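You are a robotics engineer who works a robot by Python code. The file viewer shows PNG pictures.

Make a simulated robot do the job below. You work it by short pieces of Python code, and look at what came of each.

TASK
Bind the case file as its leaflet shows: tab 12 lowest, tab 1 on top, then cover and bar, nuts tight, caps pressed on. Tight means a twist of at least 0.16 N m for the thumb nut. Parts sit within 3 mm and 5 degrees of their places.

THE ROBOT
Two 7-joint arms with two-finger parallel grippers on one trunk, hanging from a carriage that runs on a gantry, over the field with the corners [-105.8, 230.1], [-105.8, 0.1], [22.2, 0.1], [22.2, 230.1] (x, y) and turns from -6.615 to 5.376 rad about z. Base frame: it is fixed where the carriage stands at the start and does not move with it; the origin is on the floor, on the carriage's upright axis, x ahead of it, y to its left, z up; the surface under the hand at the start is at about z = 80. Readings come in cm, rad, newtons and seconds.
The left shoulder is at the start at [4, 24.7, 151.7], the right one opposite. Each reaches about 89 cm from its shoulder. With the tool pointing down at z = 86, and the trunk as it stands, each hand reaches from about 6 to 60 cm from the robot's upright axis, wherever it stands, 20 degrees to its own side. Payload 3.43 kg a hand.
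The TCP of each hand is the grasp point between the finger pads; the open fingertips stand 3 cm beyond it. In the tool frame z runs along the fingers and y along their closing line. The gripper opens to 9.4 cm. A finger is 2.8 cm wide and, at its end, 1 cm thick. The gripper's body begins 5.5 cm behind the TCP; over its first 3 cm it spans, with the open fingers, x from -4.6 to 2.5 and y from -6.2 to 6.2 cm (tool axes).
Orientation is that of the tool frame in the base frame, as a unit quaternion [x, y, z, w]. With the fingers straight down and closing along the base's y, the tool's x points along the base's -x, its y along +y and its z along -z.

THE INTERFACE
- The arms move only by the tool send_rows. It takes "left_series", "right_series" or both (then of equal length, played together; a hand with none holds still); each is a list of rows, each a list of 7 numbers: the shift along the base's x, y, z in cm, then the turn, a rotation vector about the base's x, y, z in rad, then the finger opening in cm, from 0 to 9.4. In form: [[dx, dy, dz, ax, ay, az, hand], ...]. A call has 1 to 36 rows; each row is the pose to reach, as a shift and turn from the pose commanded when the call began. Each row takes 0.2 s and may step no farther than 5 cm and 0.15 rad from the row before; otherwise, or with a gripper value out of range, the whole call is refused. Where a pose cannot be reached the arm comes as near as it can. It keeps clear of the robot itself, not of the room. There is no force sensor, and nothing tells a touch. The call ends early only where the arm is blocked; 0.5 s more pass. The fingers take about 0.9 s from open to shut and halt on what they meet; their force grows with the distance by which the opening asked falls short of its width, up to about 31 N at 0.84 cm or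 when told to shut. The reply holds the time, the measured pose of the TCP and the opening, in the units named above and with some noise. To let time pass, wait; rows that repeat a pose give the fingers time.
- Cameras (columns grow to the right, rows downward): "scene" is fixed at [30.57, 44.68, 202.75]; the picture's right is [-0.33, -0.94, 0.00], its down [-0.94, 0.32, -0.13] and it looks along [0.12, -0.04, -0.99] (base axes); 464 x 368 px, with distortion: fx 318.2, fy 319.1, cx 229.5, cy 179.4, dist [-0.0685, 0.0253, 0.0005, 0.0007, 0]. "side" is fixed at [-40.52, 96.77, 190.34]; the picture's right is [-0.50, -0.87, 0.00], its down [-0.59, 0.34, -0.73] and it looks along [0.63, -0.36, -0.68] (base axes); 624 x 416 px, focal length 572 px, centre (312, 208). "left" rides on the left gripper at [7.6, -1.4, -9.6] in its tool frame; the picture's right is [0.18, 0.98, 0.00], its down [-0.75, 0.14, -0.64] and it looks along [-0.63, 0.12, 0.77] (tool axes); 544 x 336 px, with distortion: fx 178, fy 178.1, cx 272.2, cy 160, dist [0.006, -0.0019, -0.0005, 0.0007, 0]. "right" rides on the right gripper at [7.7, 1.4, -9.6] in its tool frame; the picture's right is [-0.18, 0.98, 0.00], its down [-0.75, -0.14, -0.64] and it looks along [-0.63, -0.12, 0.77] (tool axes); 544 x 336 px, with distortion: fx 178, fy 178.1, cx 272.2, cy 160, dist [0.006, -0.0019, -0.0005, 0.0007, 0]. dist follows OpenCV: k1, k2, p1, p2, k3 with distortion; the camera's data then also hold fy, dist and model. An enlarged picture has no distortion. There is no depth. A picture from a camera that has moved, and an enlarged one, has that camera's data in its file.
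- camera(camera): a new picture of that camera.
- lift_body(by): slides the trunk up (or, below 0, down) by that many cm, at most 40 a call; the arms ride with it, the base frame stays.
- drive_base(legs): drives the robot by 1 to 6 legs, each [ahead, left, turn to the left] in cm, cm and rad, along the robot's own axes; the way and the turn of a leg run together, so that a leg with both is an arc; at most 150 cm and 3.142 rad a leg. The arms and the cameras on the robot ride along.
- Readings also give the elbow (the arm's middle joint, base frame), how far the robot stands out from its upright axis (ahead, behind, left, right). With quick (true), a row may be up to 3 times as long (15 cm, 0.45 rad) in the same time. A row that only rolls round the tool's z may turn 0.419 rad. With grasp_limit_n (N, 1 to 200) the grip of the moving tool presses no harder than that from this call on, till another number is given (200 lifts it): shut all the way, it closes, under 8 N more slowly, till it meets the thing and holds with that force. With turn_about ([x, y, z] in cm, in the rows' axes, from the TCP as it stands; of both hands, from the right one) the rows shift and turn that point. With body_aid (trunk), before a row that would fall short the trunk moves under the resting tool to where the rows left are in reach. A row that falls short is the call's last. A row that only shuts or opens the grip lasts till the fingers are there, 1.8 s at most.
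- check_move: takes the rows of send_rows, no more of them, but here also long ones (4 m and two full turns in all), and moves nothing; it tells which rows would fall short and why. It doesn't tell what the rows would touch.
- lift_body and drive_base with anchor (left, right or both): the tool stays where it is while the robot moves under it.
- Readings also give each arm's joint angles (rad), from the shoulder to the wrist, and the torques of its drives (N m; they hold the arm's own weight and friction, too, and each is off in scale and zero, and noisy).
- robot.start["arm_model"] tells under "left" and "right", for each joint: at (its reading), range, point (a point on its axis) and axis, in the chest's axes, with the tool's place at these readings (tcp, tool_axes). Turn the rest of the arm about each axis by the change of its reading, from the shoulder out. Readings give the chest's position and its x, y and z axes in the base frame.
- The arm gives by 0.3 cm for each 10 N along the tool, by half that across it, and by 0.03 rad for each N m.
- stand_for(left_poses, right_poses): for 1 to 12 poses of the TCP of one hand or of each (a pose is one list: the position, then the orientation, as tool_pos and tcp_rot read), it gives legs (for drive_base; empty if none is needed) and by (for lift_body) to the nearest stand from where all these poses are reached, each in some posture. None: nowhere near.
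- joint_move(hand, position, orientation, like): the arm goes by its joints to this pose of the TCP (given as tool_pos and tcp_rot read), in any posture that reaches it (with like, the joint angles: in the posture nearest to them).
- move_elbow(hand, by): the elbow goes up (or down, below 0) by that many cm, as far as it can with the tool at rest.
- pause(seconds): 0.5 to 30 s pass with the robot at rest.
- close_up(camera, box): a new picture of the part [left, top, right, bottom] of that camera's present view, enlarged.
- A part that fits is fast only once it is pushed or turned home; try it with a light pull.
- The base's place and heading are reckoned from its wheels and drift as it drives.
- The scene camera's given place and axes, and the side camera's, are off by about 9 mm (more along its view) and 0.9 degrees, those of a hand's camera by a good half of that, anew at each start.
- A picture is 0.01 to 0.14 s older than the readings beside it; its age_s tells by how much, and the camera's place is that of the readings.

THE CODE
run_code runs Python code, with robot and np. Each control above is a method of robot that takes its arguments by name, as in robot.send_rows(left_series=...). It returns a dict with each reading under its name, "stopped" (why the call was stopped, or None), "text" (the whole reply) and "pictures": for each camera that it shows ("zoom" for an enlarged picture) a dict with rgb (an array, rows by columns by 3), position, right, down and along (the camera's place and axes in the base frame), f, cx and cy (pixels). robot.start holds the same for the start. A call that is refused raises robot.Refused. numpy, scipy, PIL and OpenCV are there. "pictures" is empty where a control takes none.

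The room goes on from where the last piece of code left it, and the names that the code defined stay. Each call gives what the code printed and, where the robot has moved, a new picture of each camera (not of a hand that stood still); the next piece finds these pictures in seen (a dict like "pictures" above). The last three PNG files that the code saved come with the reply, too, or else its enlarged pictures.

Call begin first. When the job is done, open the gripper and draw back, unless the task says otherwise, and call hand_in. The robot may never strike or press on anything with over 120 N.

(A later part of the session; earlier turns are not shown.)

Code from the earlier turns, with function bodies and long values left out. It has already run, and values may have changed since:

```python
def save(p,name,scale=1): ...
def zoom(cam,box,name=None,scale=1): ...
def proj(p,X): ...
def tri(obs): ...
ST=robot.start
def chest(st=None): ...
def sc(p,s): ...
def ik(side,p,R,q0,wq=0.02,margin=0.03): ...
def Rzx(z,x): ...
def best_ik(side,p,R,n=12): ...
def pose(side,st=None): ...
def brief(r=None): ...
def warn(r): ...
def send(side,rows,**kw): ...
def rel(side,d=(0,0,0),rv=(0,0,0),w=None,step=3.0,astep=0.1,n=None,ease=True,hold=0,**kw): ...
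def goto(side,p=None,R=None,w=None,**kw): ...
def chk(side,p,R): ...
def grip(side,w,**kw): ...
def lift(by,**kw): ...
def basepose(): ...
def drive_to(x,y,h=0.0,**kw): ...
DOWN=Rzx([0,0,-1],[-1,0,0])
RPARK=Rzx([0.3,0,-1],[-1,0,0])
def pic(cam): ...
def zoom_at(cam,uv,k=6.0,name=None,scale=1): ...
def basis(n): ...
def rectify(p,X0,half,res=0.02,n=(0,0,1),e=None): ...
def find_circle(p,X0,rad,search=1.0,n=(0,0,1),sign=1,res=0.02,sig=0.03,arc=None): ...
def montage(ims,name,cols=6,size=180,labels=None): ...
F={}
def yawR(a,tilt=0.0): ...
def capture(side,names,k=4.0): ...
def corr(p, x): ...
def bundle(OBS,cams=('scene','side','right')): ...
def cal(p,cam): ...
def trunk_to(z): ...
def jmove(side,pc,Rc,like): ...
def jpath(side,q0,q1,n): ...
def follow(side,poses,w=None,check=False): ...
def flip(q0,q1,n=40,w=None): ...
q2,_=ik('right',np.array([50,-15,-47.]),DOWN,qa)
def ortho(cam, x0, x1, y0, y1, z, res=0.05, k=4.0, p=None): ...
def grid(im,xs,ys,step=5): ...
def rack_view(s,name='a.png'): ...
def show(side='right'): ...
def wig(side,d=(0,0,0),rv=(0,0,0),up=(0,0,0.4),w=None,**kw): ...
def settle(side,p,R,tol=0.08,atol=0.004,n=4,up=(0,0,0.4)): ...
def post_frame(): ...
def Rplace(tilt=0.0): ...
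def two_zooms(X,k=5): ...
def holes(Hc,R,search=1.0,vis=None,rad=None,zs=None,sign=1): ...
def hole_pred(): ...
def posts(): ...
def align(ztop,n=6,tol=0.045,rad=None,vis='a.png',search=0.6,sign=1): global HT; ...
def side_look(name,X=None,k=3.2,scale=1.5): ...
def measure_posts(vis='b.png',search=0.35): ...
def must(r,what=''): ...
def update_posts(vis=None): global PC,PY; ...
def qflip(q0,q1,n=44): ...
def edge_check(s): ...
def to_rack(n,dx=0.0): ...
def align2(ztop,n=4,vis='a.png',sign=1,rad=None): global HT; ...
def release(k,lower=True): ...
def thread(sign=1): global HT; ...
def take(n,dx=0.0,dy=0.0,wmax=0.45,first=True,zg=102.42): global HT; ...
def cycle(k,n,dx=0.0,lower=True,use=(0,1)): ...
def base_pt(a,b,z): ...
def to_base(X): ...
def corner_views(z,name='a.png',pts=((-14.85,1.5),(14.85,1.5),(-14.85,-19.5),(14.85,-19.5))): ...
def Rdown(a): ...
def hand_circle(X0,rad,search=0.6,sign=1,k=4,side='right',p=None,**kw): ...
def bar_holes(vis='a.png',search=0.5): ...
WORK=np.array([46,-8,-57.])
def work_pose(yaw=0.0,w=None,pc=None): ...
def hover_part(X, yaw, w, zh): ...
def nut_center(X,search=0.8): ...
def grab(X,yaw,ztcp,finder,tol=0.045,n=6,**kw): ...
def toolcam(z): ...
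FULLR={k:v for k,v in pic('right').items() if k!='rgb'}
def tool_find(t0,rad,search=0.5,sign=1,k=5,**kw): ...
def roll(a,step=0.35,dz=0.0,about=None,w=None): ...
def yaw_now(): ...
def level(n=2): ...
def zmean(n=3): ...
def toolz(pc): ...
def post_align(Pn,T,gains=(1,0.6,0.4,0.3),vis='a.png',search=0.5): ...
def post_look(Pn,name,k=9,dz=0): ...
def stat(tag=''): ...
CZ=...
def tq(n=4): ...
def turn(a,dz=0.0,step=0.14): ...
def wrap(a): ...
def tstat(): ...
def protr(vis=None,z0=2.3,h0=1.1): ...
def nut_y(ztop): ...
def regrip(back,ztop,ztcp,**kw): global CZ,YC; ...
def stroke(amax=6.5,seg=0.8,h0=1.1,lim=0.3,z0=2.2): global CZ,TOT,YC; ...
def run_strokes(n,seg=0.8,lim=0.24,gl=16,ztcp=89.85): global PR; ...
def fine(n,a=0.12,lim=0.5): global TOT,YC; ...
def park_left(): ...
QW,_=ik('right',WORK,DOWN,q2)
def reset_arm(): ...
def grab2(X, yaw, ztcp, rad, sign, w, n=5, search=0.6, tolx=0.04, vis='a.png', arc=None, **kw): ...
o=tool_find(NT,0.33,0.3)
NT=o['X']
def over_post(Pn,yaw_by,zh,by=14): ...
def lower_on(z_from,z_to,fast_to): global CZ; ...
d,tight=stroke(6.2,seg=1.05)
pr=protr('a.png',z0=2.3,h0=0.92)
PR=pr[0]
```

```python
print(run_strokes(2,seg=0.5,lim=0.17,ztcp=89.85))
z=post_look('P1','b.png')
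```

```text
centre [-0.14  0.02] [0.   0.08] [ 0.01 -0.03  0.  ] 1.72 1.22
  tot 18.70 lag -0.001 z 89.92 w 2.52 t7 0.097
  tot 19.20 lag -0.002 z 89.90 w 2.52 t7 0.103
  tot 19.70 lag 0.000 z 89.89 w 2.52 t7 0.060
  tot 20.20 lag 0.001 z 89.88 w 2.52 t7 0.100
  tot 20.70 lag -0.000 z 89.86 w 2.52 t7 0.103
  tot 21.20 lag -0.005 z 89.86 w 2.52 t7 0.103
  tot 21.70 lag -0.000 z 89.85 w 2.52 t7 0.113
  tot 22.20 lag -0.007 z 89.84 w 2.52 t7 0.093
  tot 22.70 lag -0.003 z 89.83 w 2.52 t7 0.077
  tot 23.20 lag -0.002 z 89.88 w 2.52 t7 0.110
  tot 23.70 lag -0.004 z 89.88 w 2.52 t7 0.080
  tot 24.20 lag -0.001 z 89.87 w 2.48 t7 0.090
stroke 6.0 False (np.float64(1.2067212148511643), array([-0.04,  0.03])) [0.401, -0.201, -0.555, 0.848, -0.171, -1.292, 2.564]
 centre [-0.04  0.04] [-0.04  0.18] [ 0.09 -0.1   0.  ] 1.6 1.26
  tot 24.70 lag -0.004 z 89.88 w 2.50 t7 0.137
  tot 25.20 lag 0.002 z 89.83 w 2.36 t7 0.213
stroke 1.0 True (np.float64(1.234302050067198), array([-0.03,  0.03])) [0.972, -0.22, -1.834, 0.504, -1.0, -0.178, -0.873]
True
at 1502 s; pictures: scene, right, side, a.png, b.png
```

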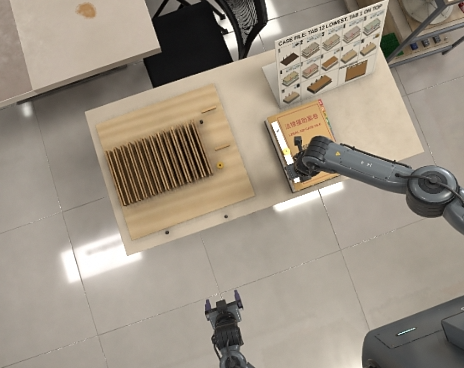

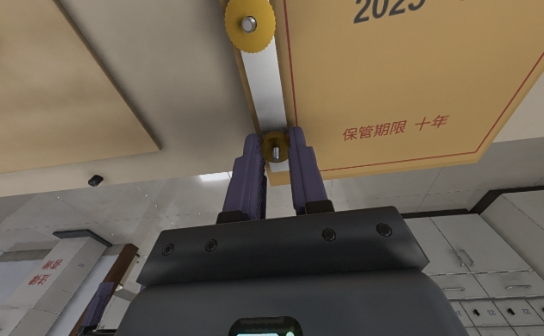

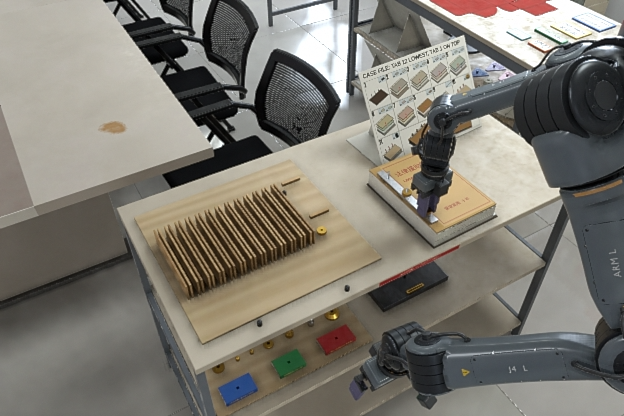

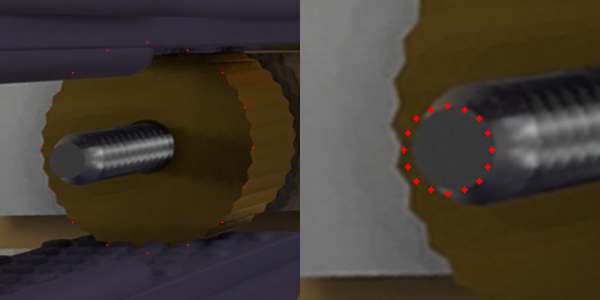

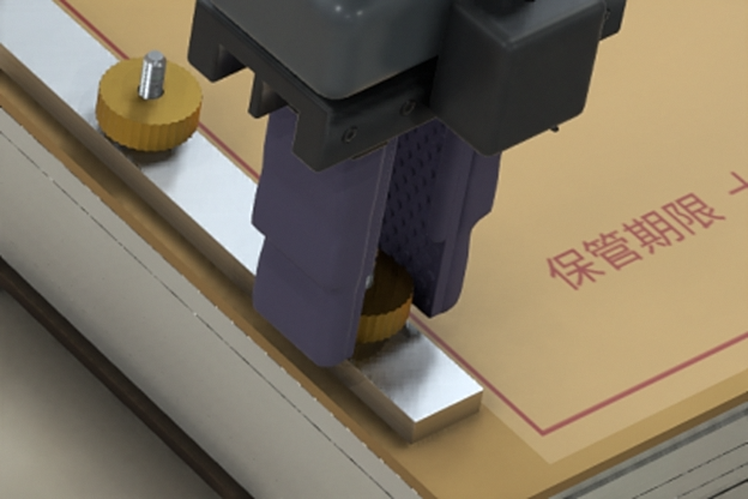

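```python
grip('right',0,grasp_limit_n=200); print(ST['right_width'],tq(3))
fine(14,a=0.05,lim=0.45)
print(protr('a.png',z0=ST['right_tool_pos'][2]-(88.9-PR),h0=PR))
```

```text
2.34 [0.32 0.28 0.29]
  tot 25.25 lag 0.008 w 2.34 t7 0.323 [0.33 0.33 0.31]
  tot 25.30 lag 0.004 w 2.34 t7 0.340 [0.34 0.35 0.33]
  tot 25.35 lag 0.010 w 2.34 t7 0.383 [0.41 0.39 0.35]
  tot 25.40 lag 0.008 w 2.34 t7 0.360 [0.37 0.34 0.37]
  tot 25.45 lag 0.011 w 2.32 t7 0.590 [0.57 0.61 0.59]
(np.float64(1.2245951878034447), array([-0.01,  0.03]))
at 1511 s; pictures: scene, right, side, a.png
```

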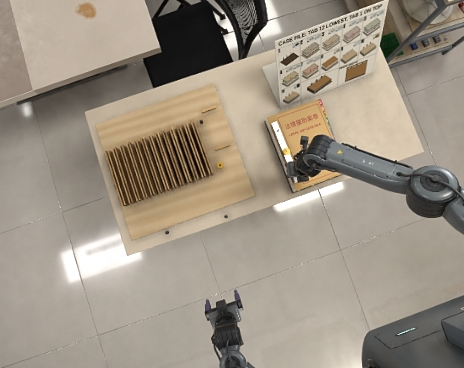

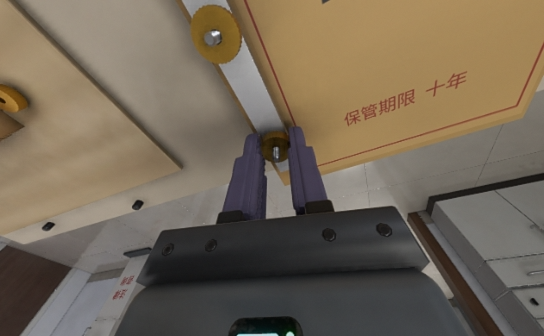

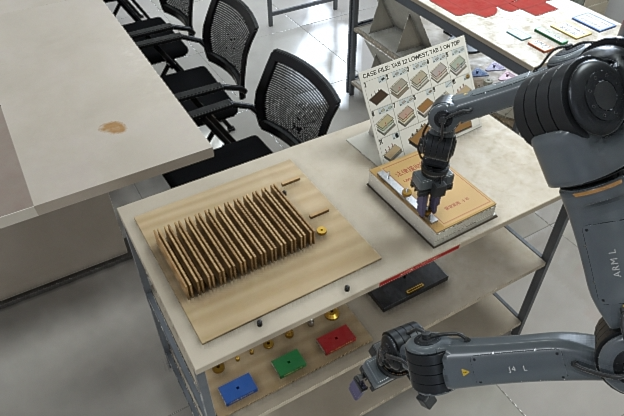

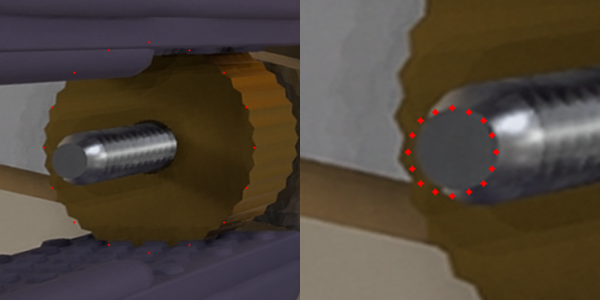

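```python
def leave_post():
    grip('right',4.0); must(rel('right',[0,0,7],n=5))
    must(trunk_to(162) or {})
def unroll(total):
    # total: signed yaw now (unwrapped)
    must(roll(-total,0.3))
leave_post(); y=yaw_now(); print(y,ST['right_joint angles']); unroll(y%(2*np.pi))
must(drive_to(-20,25)); update_posts('c.png'); reset_arm()
must(roll(np.pi/2,0.3))
hover_part(F['N3'],np.pi/2,4.6,87.2)
NT=grab2(F['N3'],np.pi/2,84.15,0.33,1,4.6,grasp_limit_n=200)
must(rel('right',[0,0,4],n=5)); o=tool_find(NT,0.33,0.3); NT=o['X']; print(NT,o['score'],ST['right_width']); save(o['z'],'b.png',1.5)
```

```text
2.93110542919948 [1.059, -0.047, -1.655, 0.892, -1.19, -0.358, -0.478]
posts moved [[0.1, 0.02], [0.08, 0.0], [0.08, -0.02]] [8.31 8.32]
[0.175, -0.058, -0.368, 1.326, -0.082, -1.506, 0.456]
  part in tool [-0.16  0.19  5.3 ] 3.26
  part in tool [-0.01 -0.05  5.34] 3.11
  part in tool [-0.03  0.01  2.21] 3.31
  part in tool [-0.04  0.03  2.2 ] 3.31
gripped [-0.044  0.025  2.197] 2.49
[-0.044  0.025  2.197] 3.565840721130371 2.49
at 1538 s; pictures: scene, right, left, side, c.png, a.png, b.png
```

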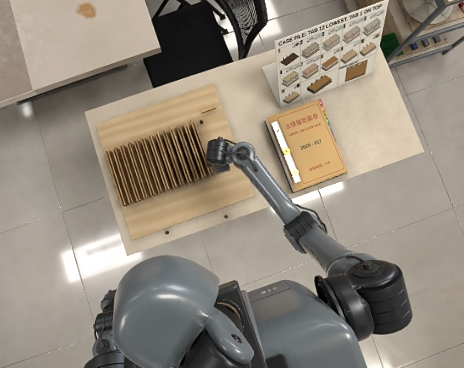

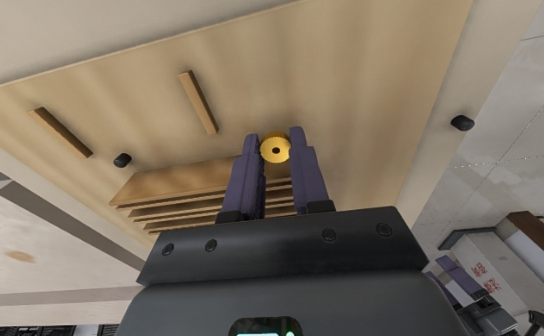

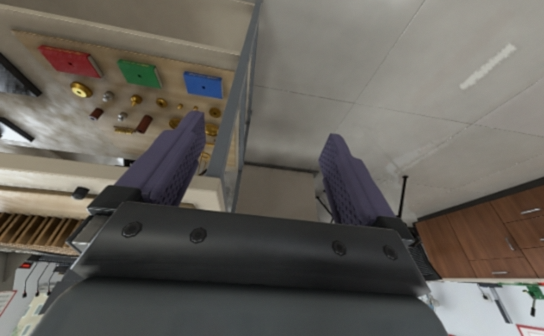

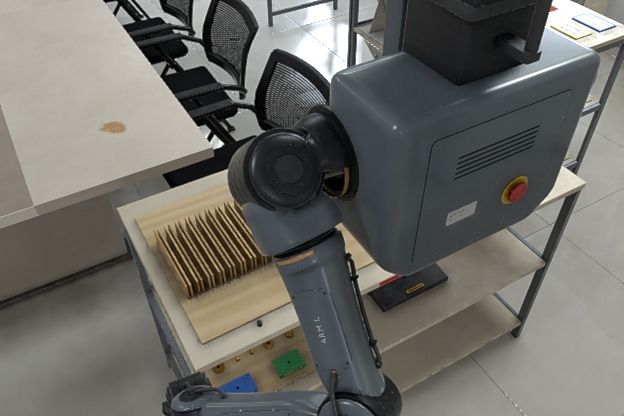

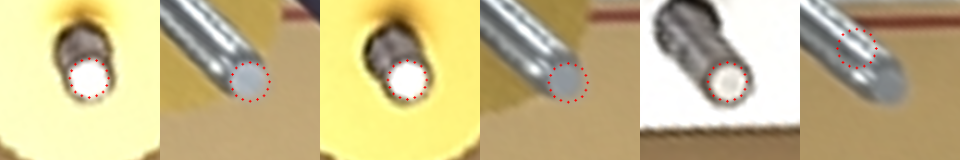

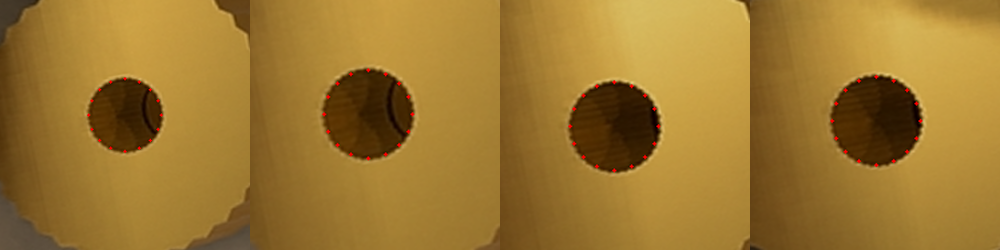

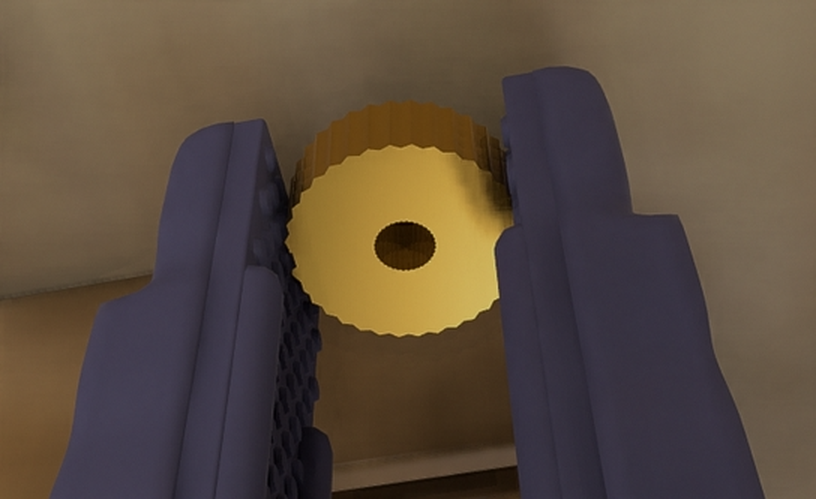

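```python
over_post('P3',4.4-np.pi/2,95.8); post_align('P3',NT)
zm=lower_on(0,89.7,92.8)
z=zoom('right',[220,100,330,190],'c.png',1.5); z=post_look('P3','b.png')
```

```text
post err [-0.21  0.28] zt 7.02 score 3.6 map [0.06 0.14]
 post err [ 0.02 -0.08] zt 7.06 score 4.06 map [0.11 0.04]
 post err [ 0.08 -0.05] zt 7.01 score 3.8 map [-0.08  0.02]
 post err [ 0.07 -0.03] zt 6.99 score 3.76 map [0.01 0.09]
  cmd 92.58 z 92.52 [17.43, -4.92, 4.38, 5.74]
  cmd 92.36 z 92.27 [17.47, -5.33, 4.43, 5.75]
  cmd 92.14 z 92.06 [17.45, -4.95, 4.34, 5.71]
  cmd 91.92 z 91.72 [17.53, -4.96, 4.38, 5.61]
  cmd 91.70 z 91.56 [17.42, -5.05, 4.31, 5.63]
  cmd 91.48 z 91.33 [17.44, -4.92, 4.24, 5.56]
  cmd 91.26 z 91.06 [17.18, -5.63, 3.86, 5.05]
  cmd 91.04 z 90.84 [17.44, -5.12, 4.17, 5.46]
  cmd 90.82 z 90.71 [18.09, -5.11, 4.21, 5.0]
  cmd 90.60 z 90.46 [17.25, -5.16, 4.06, 5.48]
  cmd 90.38 z 90.29 [18.7, -4.8, 4.16, 5.25]
  cmd 90.16 z 90.29 [16.95, -4.99, 3.65, 4.4]
  cmd 89.94 z 90.26 [15.89, -4.18, 3.16, 3.96]
at 1566 s; pictures: scene, right, left, side, a.png, c.png, b.png
```

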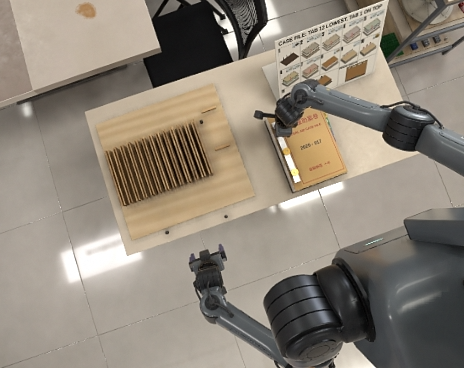

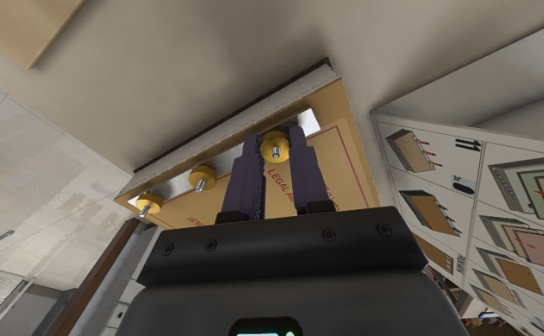

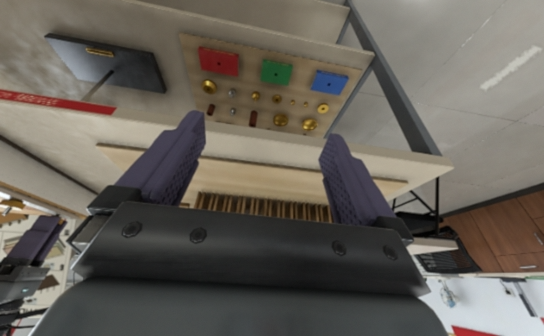

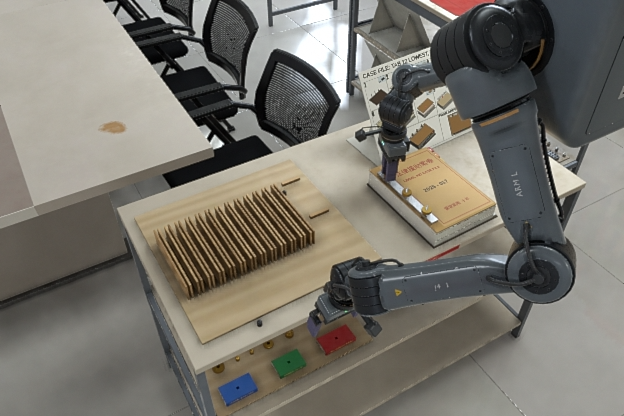

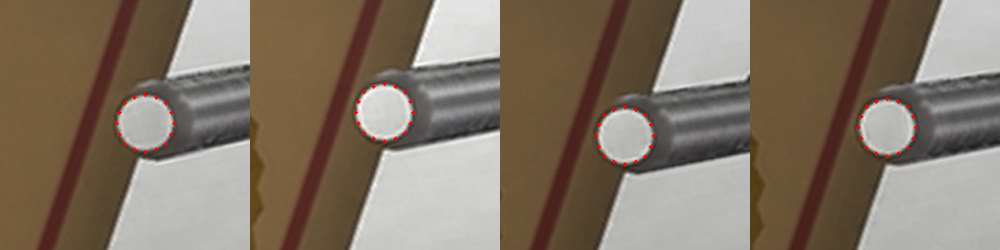

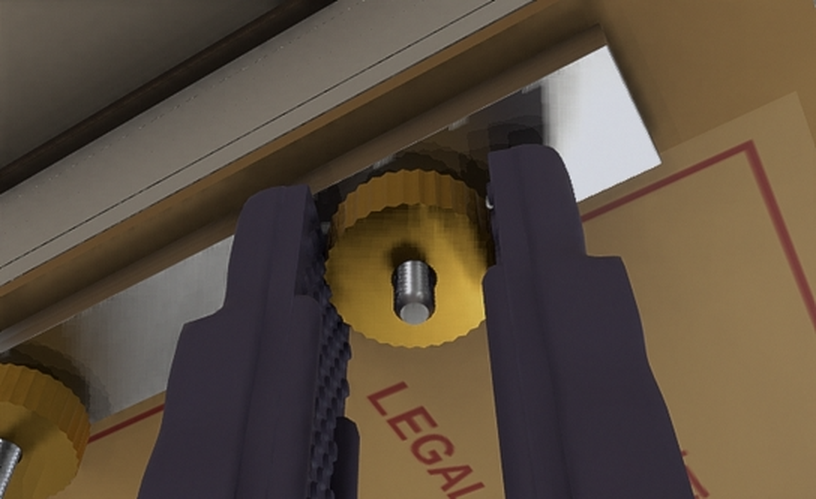

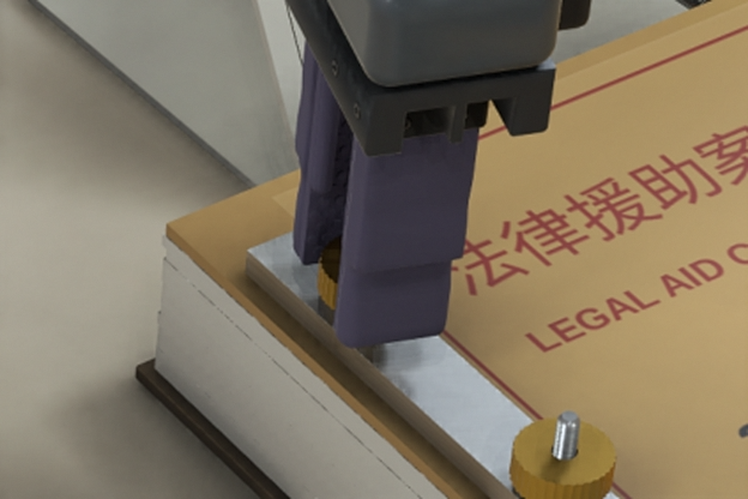

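```python
YC=yaw_now(); TOT=0
print(protr(None,z0=2.2,h0=0.82))
d,tight=stroke(6.2,seg=1.05); pr=protr('a.png',z0=2.2,h0=0.92); PR=pr[0]; print(d,tight,pr,ST['right_joint angles'])
if not tight and PR>0.86: 
    if not run_strokes(2,seg=1.0,ztcp=89.95): print(run_strokes(2,seg=0.5,lim=0.17,ztcp=89.85))
z=post_look('P3','b.png')
```

```text
(np.float64(0.8098884075421706), array([-0.04,  0.03]))
  tot 1.05 lag -0.002 z 90.28 w 2.49 t7 0.097
  tot 2.10 lag -0.007 z 90.23 w 2.49 t7 0.077
  tot 3.15 lag -0.003 z 90.21 w 2.49 t7 0.100
  tot 4.20 lag -0.005 z 90.15 w 2.49 t7 0.103
  tot 5.25 lag -0.001 z 90.13 w 2.49 t7 0.090
  tot 6.20 lag -0.002 z 90.12 w 2.49 t7 0.087
6.2 False (np.float64(0.9079802839531572), array([-0.07,  0.02])) [0.372, -0.187, -0.559, 0.906, -0.197, -1.311, 2.571]
 centre [ 0.02 -0.04] [-0.16  0.16] [ 0.1  -0.07  0.  ] 1.55 1.68
  tot 7.20 lag -0.001 z 89.88 w 2.49 t7 0.050
  tot 8.20 lag -0.006 z 89.93 w 2.36 t7 0.053
  tot 9.20 lag -0.004 z 90.02 w 2.36 t7 0.040
  tot 10.20 lag -0.001 z 89.85 w 2.36 t7 0.090
  tot 11.20 lag -0.009 z 89.85 w 2.36 t7 0.097
  tot 11.98 lag -0.007 z 89.77 w 2.36 t7 0.083
  tot 12.20 lag -0.007 z 89.77 w 2.36 t7 0.090
stroke 6.0 False (np.float64(0.9920030042092218), array([-0.11,  0.04])) [0.375, -0.188, -0.562, 0.89, -0.194, -1.3, 2.576]
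 centre [ 0.02 -0.04] [0.1  0.02] [0.04 0.04 0.  ] 1.66 1.62
  tot 13.20 lag 0.003 z 89.91 w 2.49 t7 0.047
  tot 14.20 lag -0.001 z 89.89 w 2.49 t7 0.107
  tot 15.20 lag 0.000 z 89.88 w 2.49 t7 0.033
  tot 16.20 lag -0.000 z 89.88 w 2.49 t7 0.067
  tot 17.20 lag 0.000 z 89.87 w 2.49 t7 0.050
  tot 18.01 lag -0.001 z 89.85 w 2.49 t7 0.067
  tot 18.20 lag 0.003 z 89.85 w 2.49 t7 0.037
stroke 6.0 False (np.float64(1.0778256001413968), array([-0.05,  0.04])) [0.379, -0.185, -0.559, 0.892, -0.223, -1.302, 2.595]
 centre [0.04 0.1 ] [-0.02 -0.06] [-0.07 -0.05  0.  ] 1.52 1.69
  tot 18.70 lag 0.004 z 89.86 w 2.49 t7 0.070
  tot 19.20 lag -0.001 z 89.85 w 2.49 t7 0.063
  tot 19.70 lag 0.004 z 89.84 w 2.48 t7 0.057
  tot 20.20 lag -0.008 z 89.84 w 2.48 t7 0.083
  tot 20.70 lag -0.004 z 89.83 w 2.48 t7 0.037
  tot 21.20 lag -0.001 z 89.83 w 2.48 t7 0.050
  tot 21.70 lag 0.002 z 89.83 w 2.46 t7 0.047
  tot 22.20 lag 0.002 z 89.83 w 2.37 t7 0.047
  tot 22.70 lag -0.002 z 89.82 w 2.37 t7 0.060
  tot 23.20 lag 0.000 z 89.83 w 2.37 t7 0.097
  tot 23.70 lag -0.003 z 89.83 w 2.37 t7 0.103
  tot 24.20 lag -0.002 z 89.64 w 2.37 t7 0.107
stroke 6.0 False (np.float64(1.1868258399191909), array([0.04, 0.07])) [0.375, -0.19, -0.567, 0.888, -0.173, -1.302, 2.562]
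 centre [ 0.   -0.02] [0.12 0.02] [0.04 0.03 0.  ] 1.56 1.69
  tot 24.70 lag 0.000 z 89.91 w 2.48 t7 0.093
  tot 25.20 lag -0.003 z 89.90 w 2.48 t7 0.170
  tot 25.70 lag -0.003 z 89.88 w 2.36 t7 -0.003
  tot 26.20 lag 0.003 z 89.96 w 2.45 t7 0.253
stroke 2.0 True (np.float64(1.2304807407953255), array([-0.03,  0.04])) [0.887, -0.173, -1.52, 0.527, -1.033, -0.456, -0.079]
True
at 1695 s; pictures: scene, right, side, a.png, b.png
```

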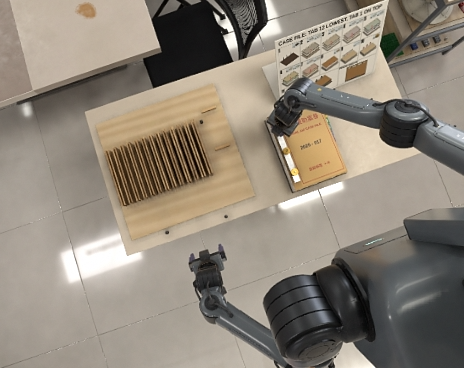

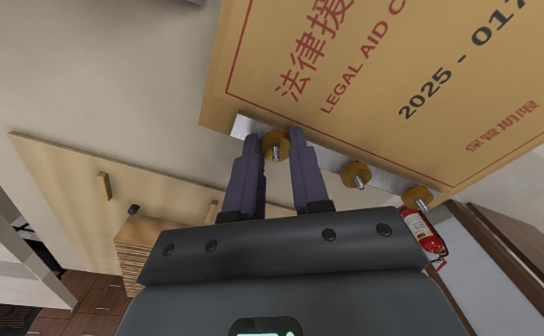

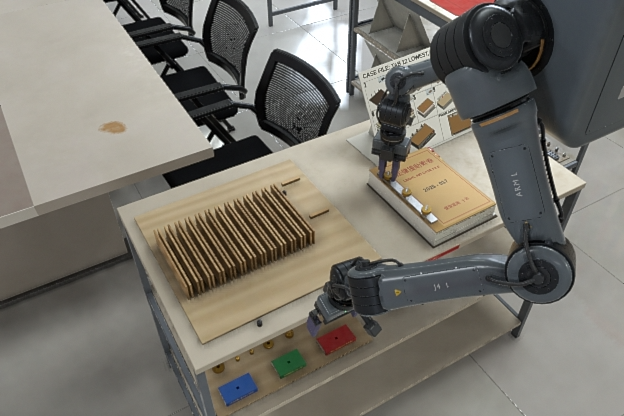

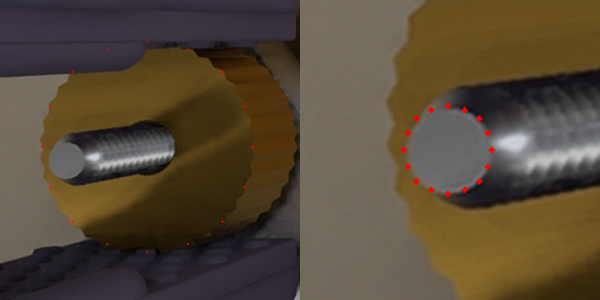

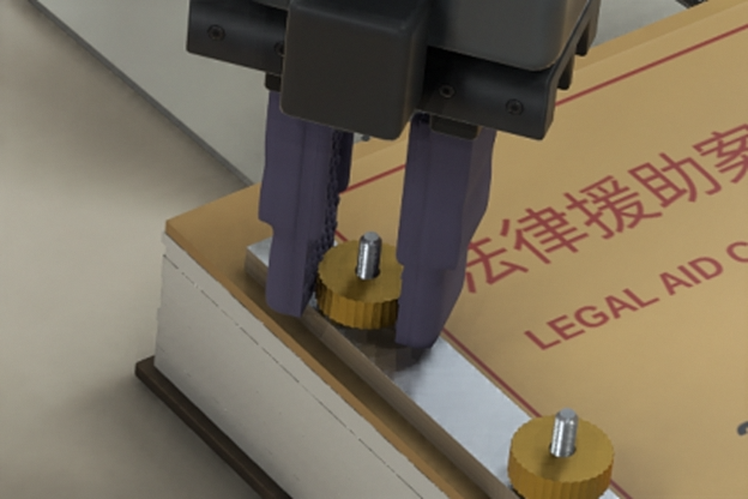

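```python
grip('right',0,grasp_limit_n=200); print(ST['right_width'],tq(3))
fine(16,a=0.05,lim=0.45)
print(protr('a.png',z0=ST['right_tool_pos'][2]-(88.9-PR),h0=PR))
```

```text
2.46 [0.29 0.27 0.29]
  tot 26.25 lag 0.010 w 2.46 t7 0.413 [0.42 0.41 0.41]
  tot 26.30 lag 0.010 w 2.47 t7 0.400 [0.42 0.36 0.42]
  tot 26.35 lag 0.004 w 2.50 t7 0.347 [0.38 0.35 0.31]
  tot 26.40 lag 0.010 w 2.50 t7 0.330 [0.35 0.32 0.32]
  tot 26.45 lag 0.003 w 2.50 t7 0.303 [0.33 0.31 0.27]
  tot 26.50 lag 0.006 w 2.50 t7 0.247 [0.26 0.25 0.23]
  tot 26.55 lag 0.003 w 2.46 t7 0.227 [0.25 0.21 0.22]
  tot 26.60 lag 0.004 w 2.43 t7 0.180 [0.19 0.19 0.16]
  tot 26.65 lag 0.002 w 2.46 t7 0.117 [0.13 0.11 0.11]
  tot 26.70 lag -0.001 w 2.39 t7 0.077 [0.12 0.05 0.06]
  tot 26.75 lag -0.002 w 2.33 t7 0.020 [0.03 0.02 0.01]
  tot 26.80 lag 0.001 w 2.34 t7 0.307 [0.3  0.32 0.3 ]
  tot 26.85 lag 0.015 w 2.34 t7 0.493 [0.49 0.5  0.49]
(np.float64(1.218729222041679), array([0.02, 0.04]))
at 1715 s; pictures: scene, right, side, a.png
```

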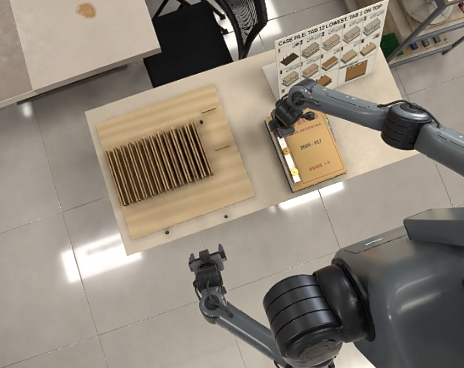

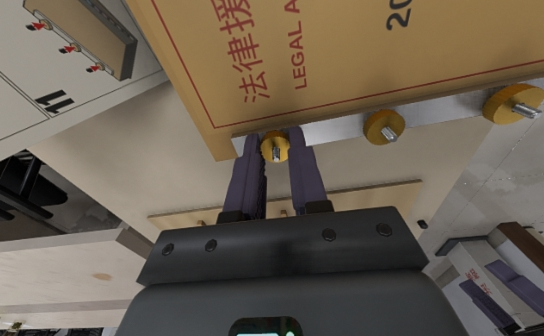

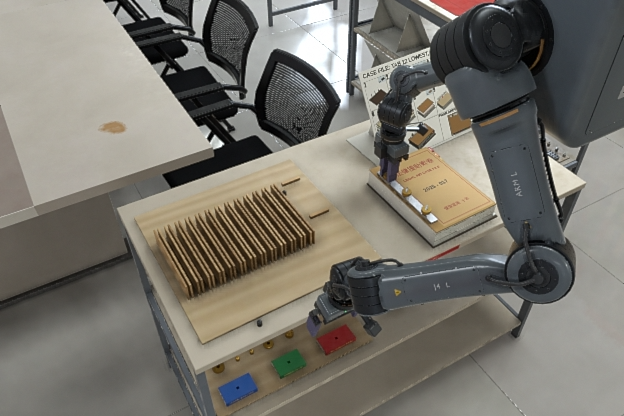

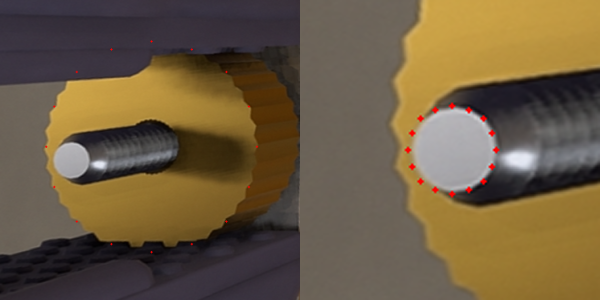

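```python
def recheck(Pn):
    global YC,TOT
    grip('right',4.2); must(rel('right',[0,0,5],n=5))
    b=basepose(); must(drive_to(F[Pn][0]-46.2,b[1]))
    y=yaw_now()%(2*np.pi); must(roll(2.2-y,0.3)); level(1)
    p,R=pose('right'); must(rel('right',np.r_[F[Pn][:2]-p[:2],92.6-p[2]],n=3)); wig('right')
    a,Ra,s1=nut_y(87.7); print(Pn,a,s1); assert s1>0.5
    zm=0.5*(ST['right_tool_pos'][2]+zmean(1)); must(rel('right',Ra@np.array([a[0],a[1],0])+[0,0,89.9-zm],n=5,hold=1))
    a,Ra,s1=nut_y(87.7); print(a,s1); must(wig('right',Ra@np.array([a[0],a[1],0])*0.7))
    print('free',tq(3)); grip('right',0,grasp_limit_n=200); YC=yaw_now(); TOT=0; print(ST['right_width'],tq(3))
    fine(16,a=0.05,lim=0.38)
    print(protr('a.png',z0=ST['right_tool_pos'][2]-87.7,h0=1.22))
recheck('P2'); recheck('P1')
```

```text
P2 [0.18 0.   4.89] 1.0259662866592407
[-0.08  0.    2.33] 1.2343392372131348
free [0.1  0.07 0.06]
2.41 [0.06 0.05 0.01]
  tot 0.05 lag 0.009 w 2.40 t7 0.107 [0.11 0.11 0.1 ]
  tot 0.10 lag 0.004 w 2.33 t7 0.077 [0.07 0.08 0.08]
  tot 0.15 lag 0.010 w 2.34 t7 0.067 [0.13 0.03 0.04]
  tot 0.20 lag 0.015 w 2.32 t7 0.347 [0.34 0.34 0.36]
  tot 0.25 lag 0.020 w 2.32 t7 0.603 [0.61 0.59 0.61]
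(np.float64(1.2159635376573608), array([0.02, 0.01]))
P1 [0.22 0.04 4.82] 0.905837893486023
[-0.16 -0.06  2.27] 1.2193660736083984
free [0.11 0.06 0.07]
2.34 [0.07 0.06 0.06]
  tot 0.05 lag 0.016 w 2.34 t7 0.527 [0.57 0.49 0.52]
(np.float64(1.206302126402095), array([-0.05,  0.03]))
at 1750 s; pictures: scene, right, left, side, a.png
```

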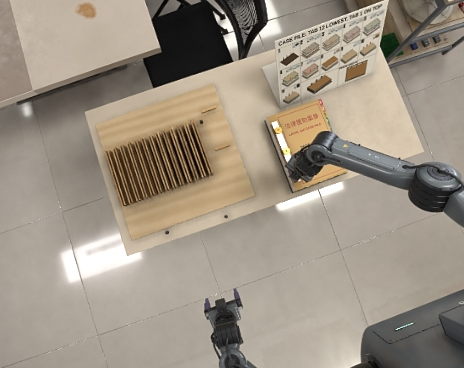

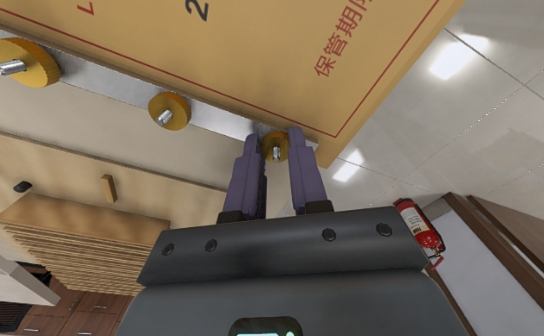

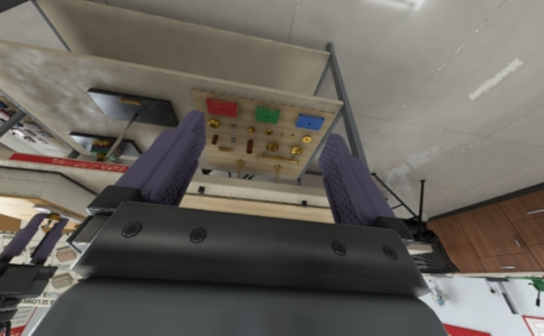

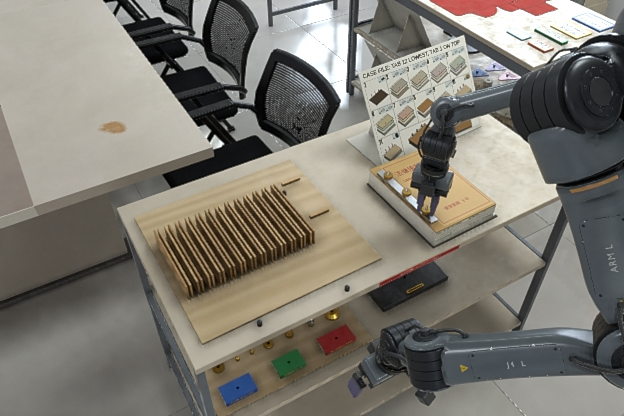

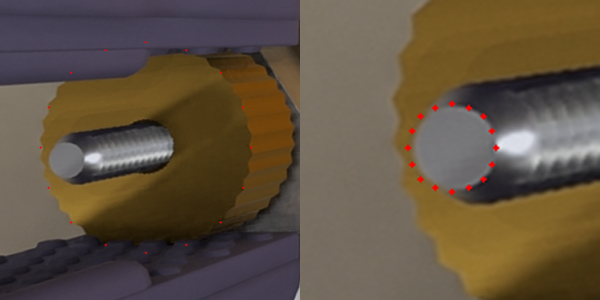

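```python
leave_post(); unroll(yaw_now()%(2*np.pi))
must(drive_to(-22,25)); update_posts('c.png'); reset_arm()
F['C1']=np.array([32.84,68.62,81.25]);F['C2']=np.array([31.25,45.62,81.26])
zs=two_zooms(F['C2'],8); save(zs[1],'b.png',1.5)
hover_part(F['C2'],0,3.2,86.2)
p,R=pose('right'); t0=(F['C2']-p)@R
z=toolcam(zoom_at('right',proj(toolcam(FULLR),t0+[0,0,0.6])[0],8)); g=(255*(z['rgb']/255.)**0.6).astype(np.uint8); save(g,'a.png',2); print(t0,proj(z,t0)*2)
```

```text
posts moved [[0.11, 0.0], [0.12, -0.04], [0.13, -0.09]] [8.32 8.32]
[0.18, -0.065, -0.367, 1.319, -0.042, -1.515, 0.412]
[-0.021  0.081  4.86 ] [[546.491 379.743]]
at 1770 s; pictures: scene, right, left, side, c.png, b.png, a.png
```

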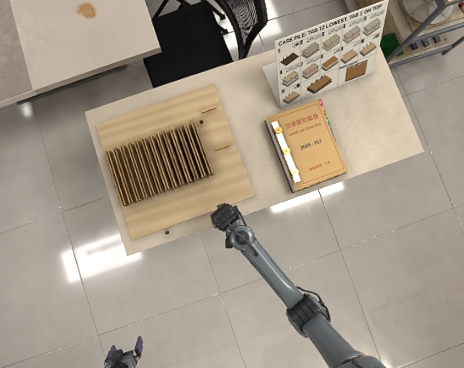

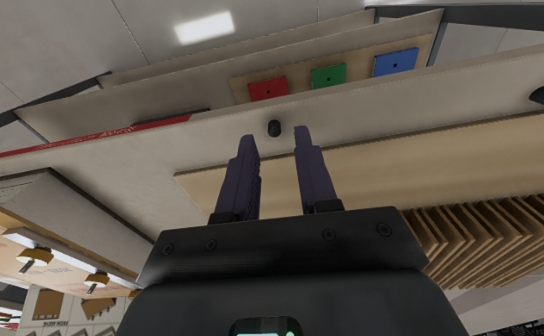

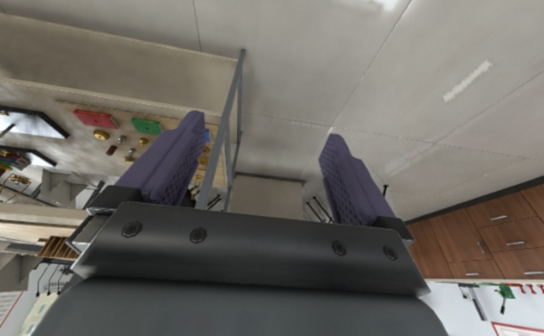

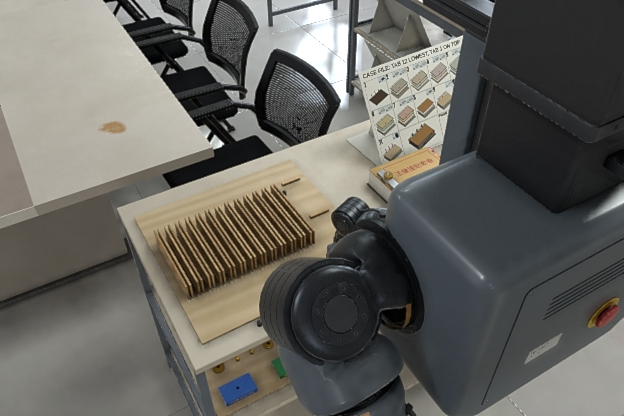

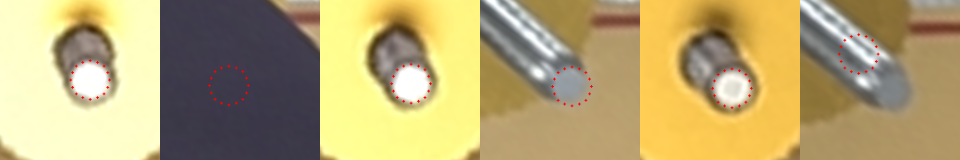

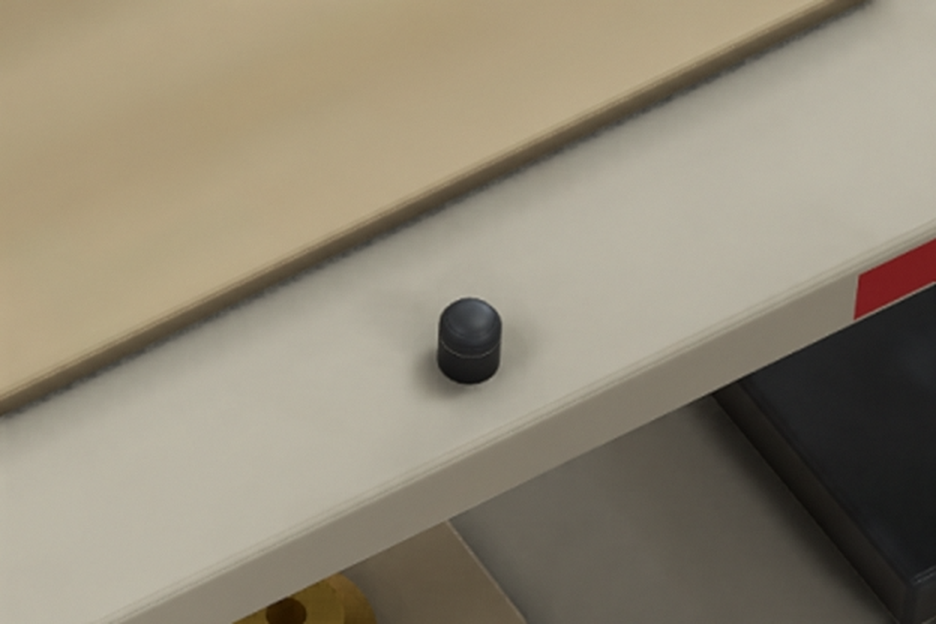

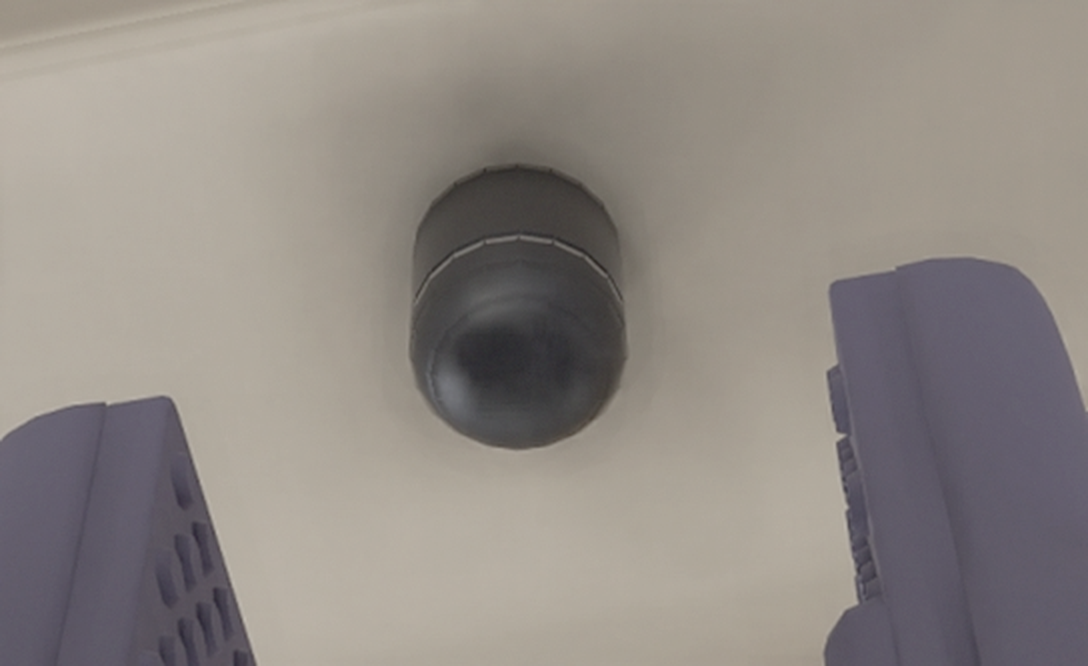

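```python
def cap_arc(t0,search=0.35,r=0.605):
    return tool_find(t0,r,search,sign=1,k=6,arc=(1,0,0.05))
ims=[];res=[]
for a in (0,np.pi/2,np.pi/2,-np.pi/2,-np.pi/2):
    if a: must(roll(a,0.3))
    p,R=pose('right'); zm=0.5*(p[2]+zmean(1)); t0=(F['C2']-p)@R; t0[2]=zm-79.95
    o=cap_arc(t0,0.45); ims.append(o['vis']); res.append((p,R,o['X'])); print(round(yaw_now(),2),p,o['X'],round(o['score'],2),(p+R@o['X'])[:2])
montage(ims,'a.png',5,240)
A=[];b=[]
for p,R,t in res:
    X=p+R@t; A+= [[1,0,R[0,0]],[0,1,R[1,0]]]; b+=[X[0],X[1]]
print(np.linalg.lstsq(np.array(A),np.array(b),rcond=None)[0])
```

```text
-0.01 [31.19 45.53 86.12] [ 0.099 -0.079  6.24 ] 1.74 [31.14  45.463]
1.57 [31.2  45.56 86.08] [0.2   0.145 6.125] 2.28 [31.125 45.36 ]
-3.14 [31.   45.59 86.17] [0.081 0.061 6.121] 1.73 [31.13  45.517]
1.57 [31.25 45.64 86.  ] [0.197 0.094 6.062] 2.34 [31.224 45.426]
-0.01 [31.14 45.65 86.2 ] [ 0.079 -0.15   6.262] 1.87 [31.109 45.476]
[31.153 45.462  0.034]
at 1776 s; pictures: scene, side, a.png
```

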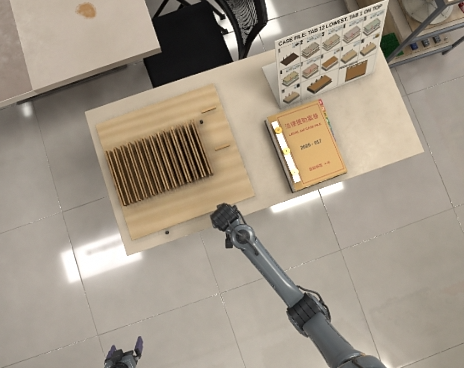

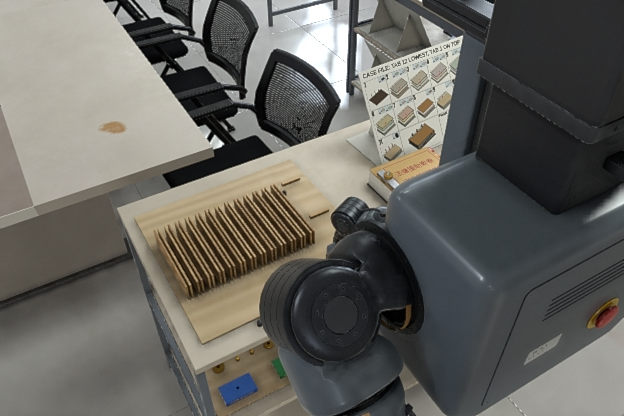

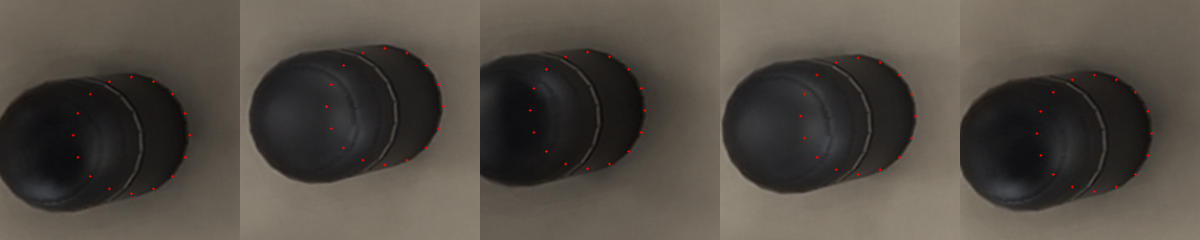

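```python
def grab_cap(Xb,ztcp):
    X=np.array(Xb,float); ims=[]
    def look(search):
        p,R=pose('right'); zt=0.5*(p[2]+zmean(1))-X[2]; t0=(X-p)@R; t0[2]=zt
        o=cap_arc(t0,search); ims.append(o['vis']); t=o['X']-[0.02,0,0]; print('  cap in tool',t.round(2),round(o['score'],2))
        if o['score']<0.9: montage(ims,'a.png',4,250); raise RuntimeError('cap not seen')
        X[:2]=(p+R@t)[:2]; return t,R
    t,R=look(0.5); must(wig('right',R@np.array([t[0],t[1],0])))
    t,R=look(0.35); zm=0.5*(ST['right_tool_pos'][2]+zmean(1))
    must(rel('right',R@np.array([t[0],t[1],0])*0.6+[0,0,ztcp-zm],n=5,hold=1))
    for i in range(5):
        t,R=look(0.35)
        if abs(t[0])<0.08+0.02*i and abs(t[1])<0.07+0.01*i: break
        if i<4: must(wig('right',R@np.array([t[0],t[1],0])*0.6,up=(0,0,0.3)))
    zb=t[2]
    grip('right',1.7); grip('right',0,grasp_limit_n=200); t,R=look(0.35); zb=0.5*(zb+t[2]); print('gripped',t,ST['right_width'])
    must(rel('right',[0,0,4],n=5)); o=cap_arc([t[0],t[1],zb],0.25); ims.append(o['vis']); montage(ims,'a.png',4,250); save(o['z'],'b.png',1.5)
    print('lifted',o['X'],o['score'],ST['right_width']); return o['X']-[0.02,0,0]
grip('right',2.8)
CT=grab_cap([31.15,45.46,79.95],83.3)
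```

```text
cap in tool [ 0.09 -0.05  6.08] 1.85
  cap in tool [-0.07  0.02  6.21] 1.84
  cap in tool [0.04 0.02 3.26] 1.13
  cap in tool [0.01 0.06 3.24] 1.08
gripped [0.013 0.057 3.241] 1.2
lifted [0.043 0.037 3.249] 2.8054568767547607 1.2
at 1783 s; pictures: scene, right, side, a.png, b.png
```

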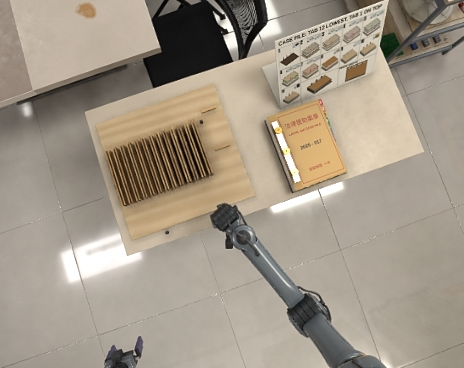

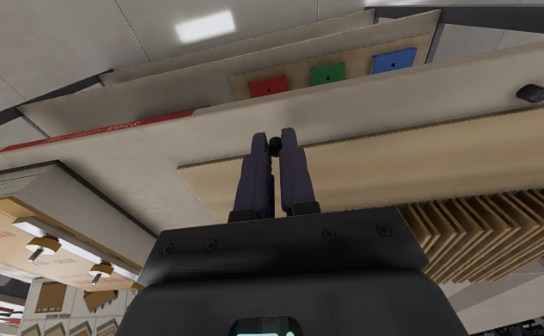

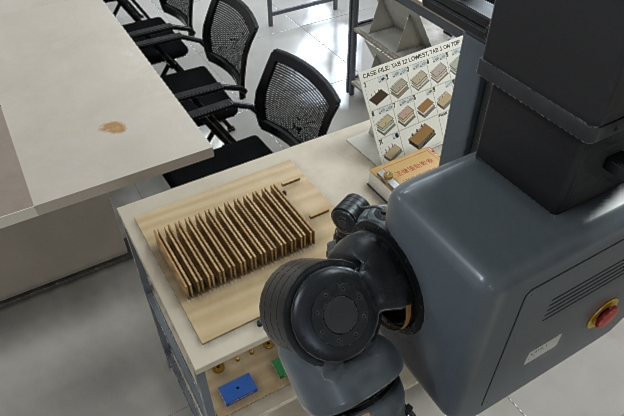

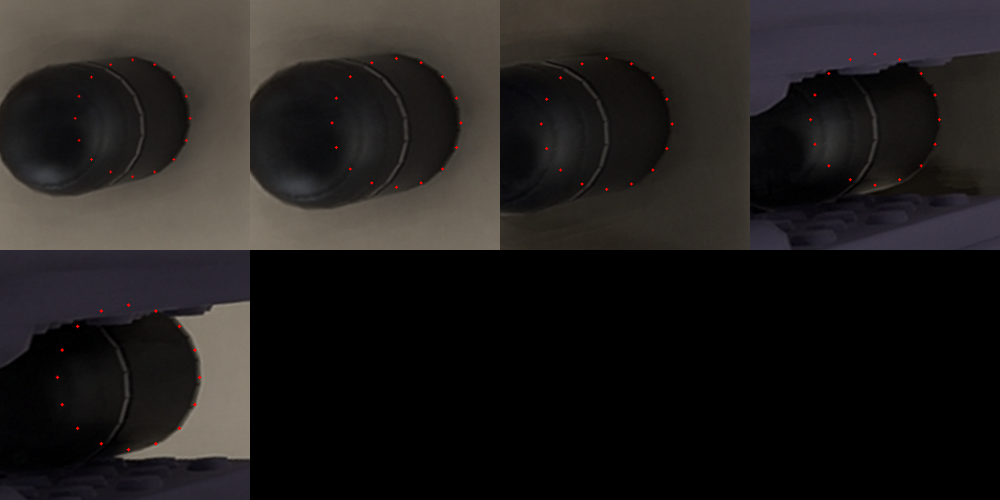

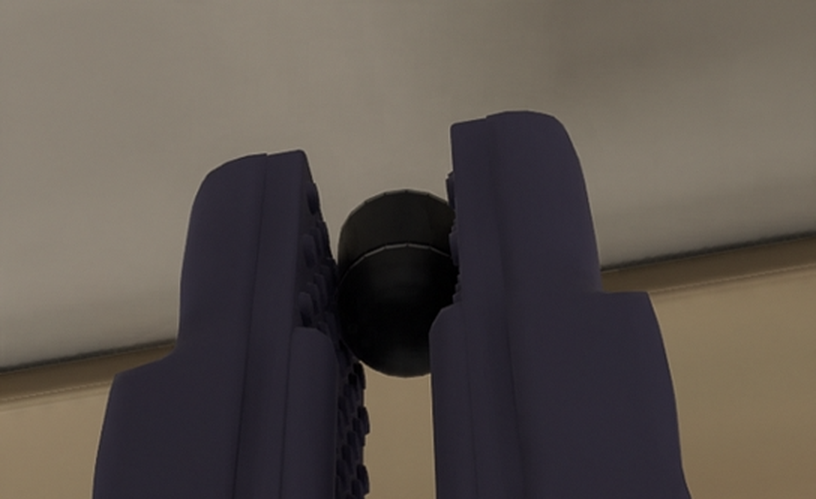

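```python
over_post('P2',2.39,94.8); post_align('P2',CT)
zm=lower_on(0,90.6,92.5)
z=zoom('right',[230,105,320,180],'c.png',1.5); z=post_look('P2','b.png',k=12)
```

```text
post err [0.03 0.12] zt 5.92 score 0.96 map [-0.   -0.08]
 post err [-0.    0.05] zt 5.9 score 1.08 map [ 0.04 -0.01]
 post err [0.04 0.06] zt 6.01 score 0.88 map [-0.17  0.04]
 post err [0.01 0.04] zt 5.98 score 0.84 map [-0.07 -0.14]
  cmd 92.28 z 92.25 [16.59, -5.39, 3.2, 7.34]
  cmd 92.06 z 91.98 [16.28, -5.06, 3.11, 7.3]
  cmd 91.84 z 91.73 [16.64, -5.25, 3.11, 7.27]
  cmd 91.62 z 91.66 [16.48, -5.21, 3.21, 7.18]
  cmd 91.40 z 91.38 [16.25, -5.15, 2.86, 7.24]
  cmd 91.18 z 91.22 [15.89, -5.25, 2.84, 6.39]
  cmd 90.96 z 91.21 [14.57, -4.26, 2.18, 4.66]
  cmd 90.74 z 91.21 [12.9, -4.24, 2.0, 4.04]
at 1807 s; pictures: scene, right, left, side, a.png, c.png, b.png
```

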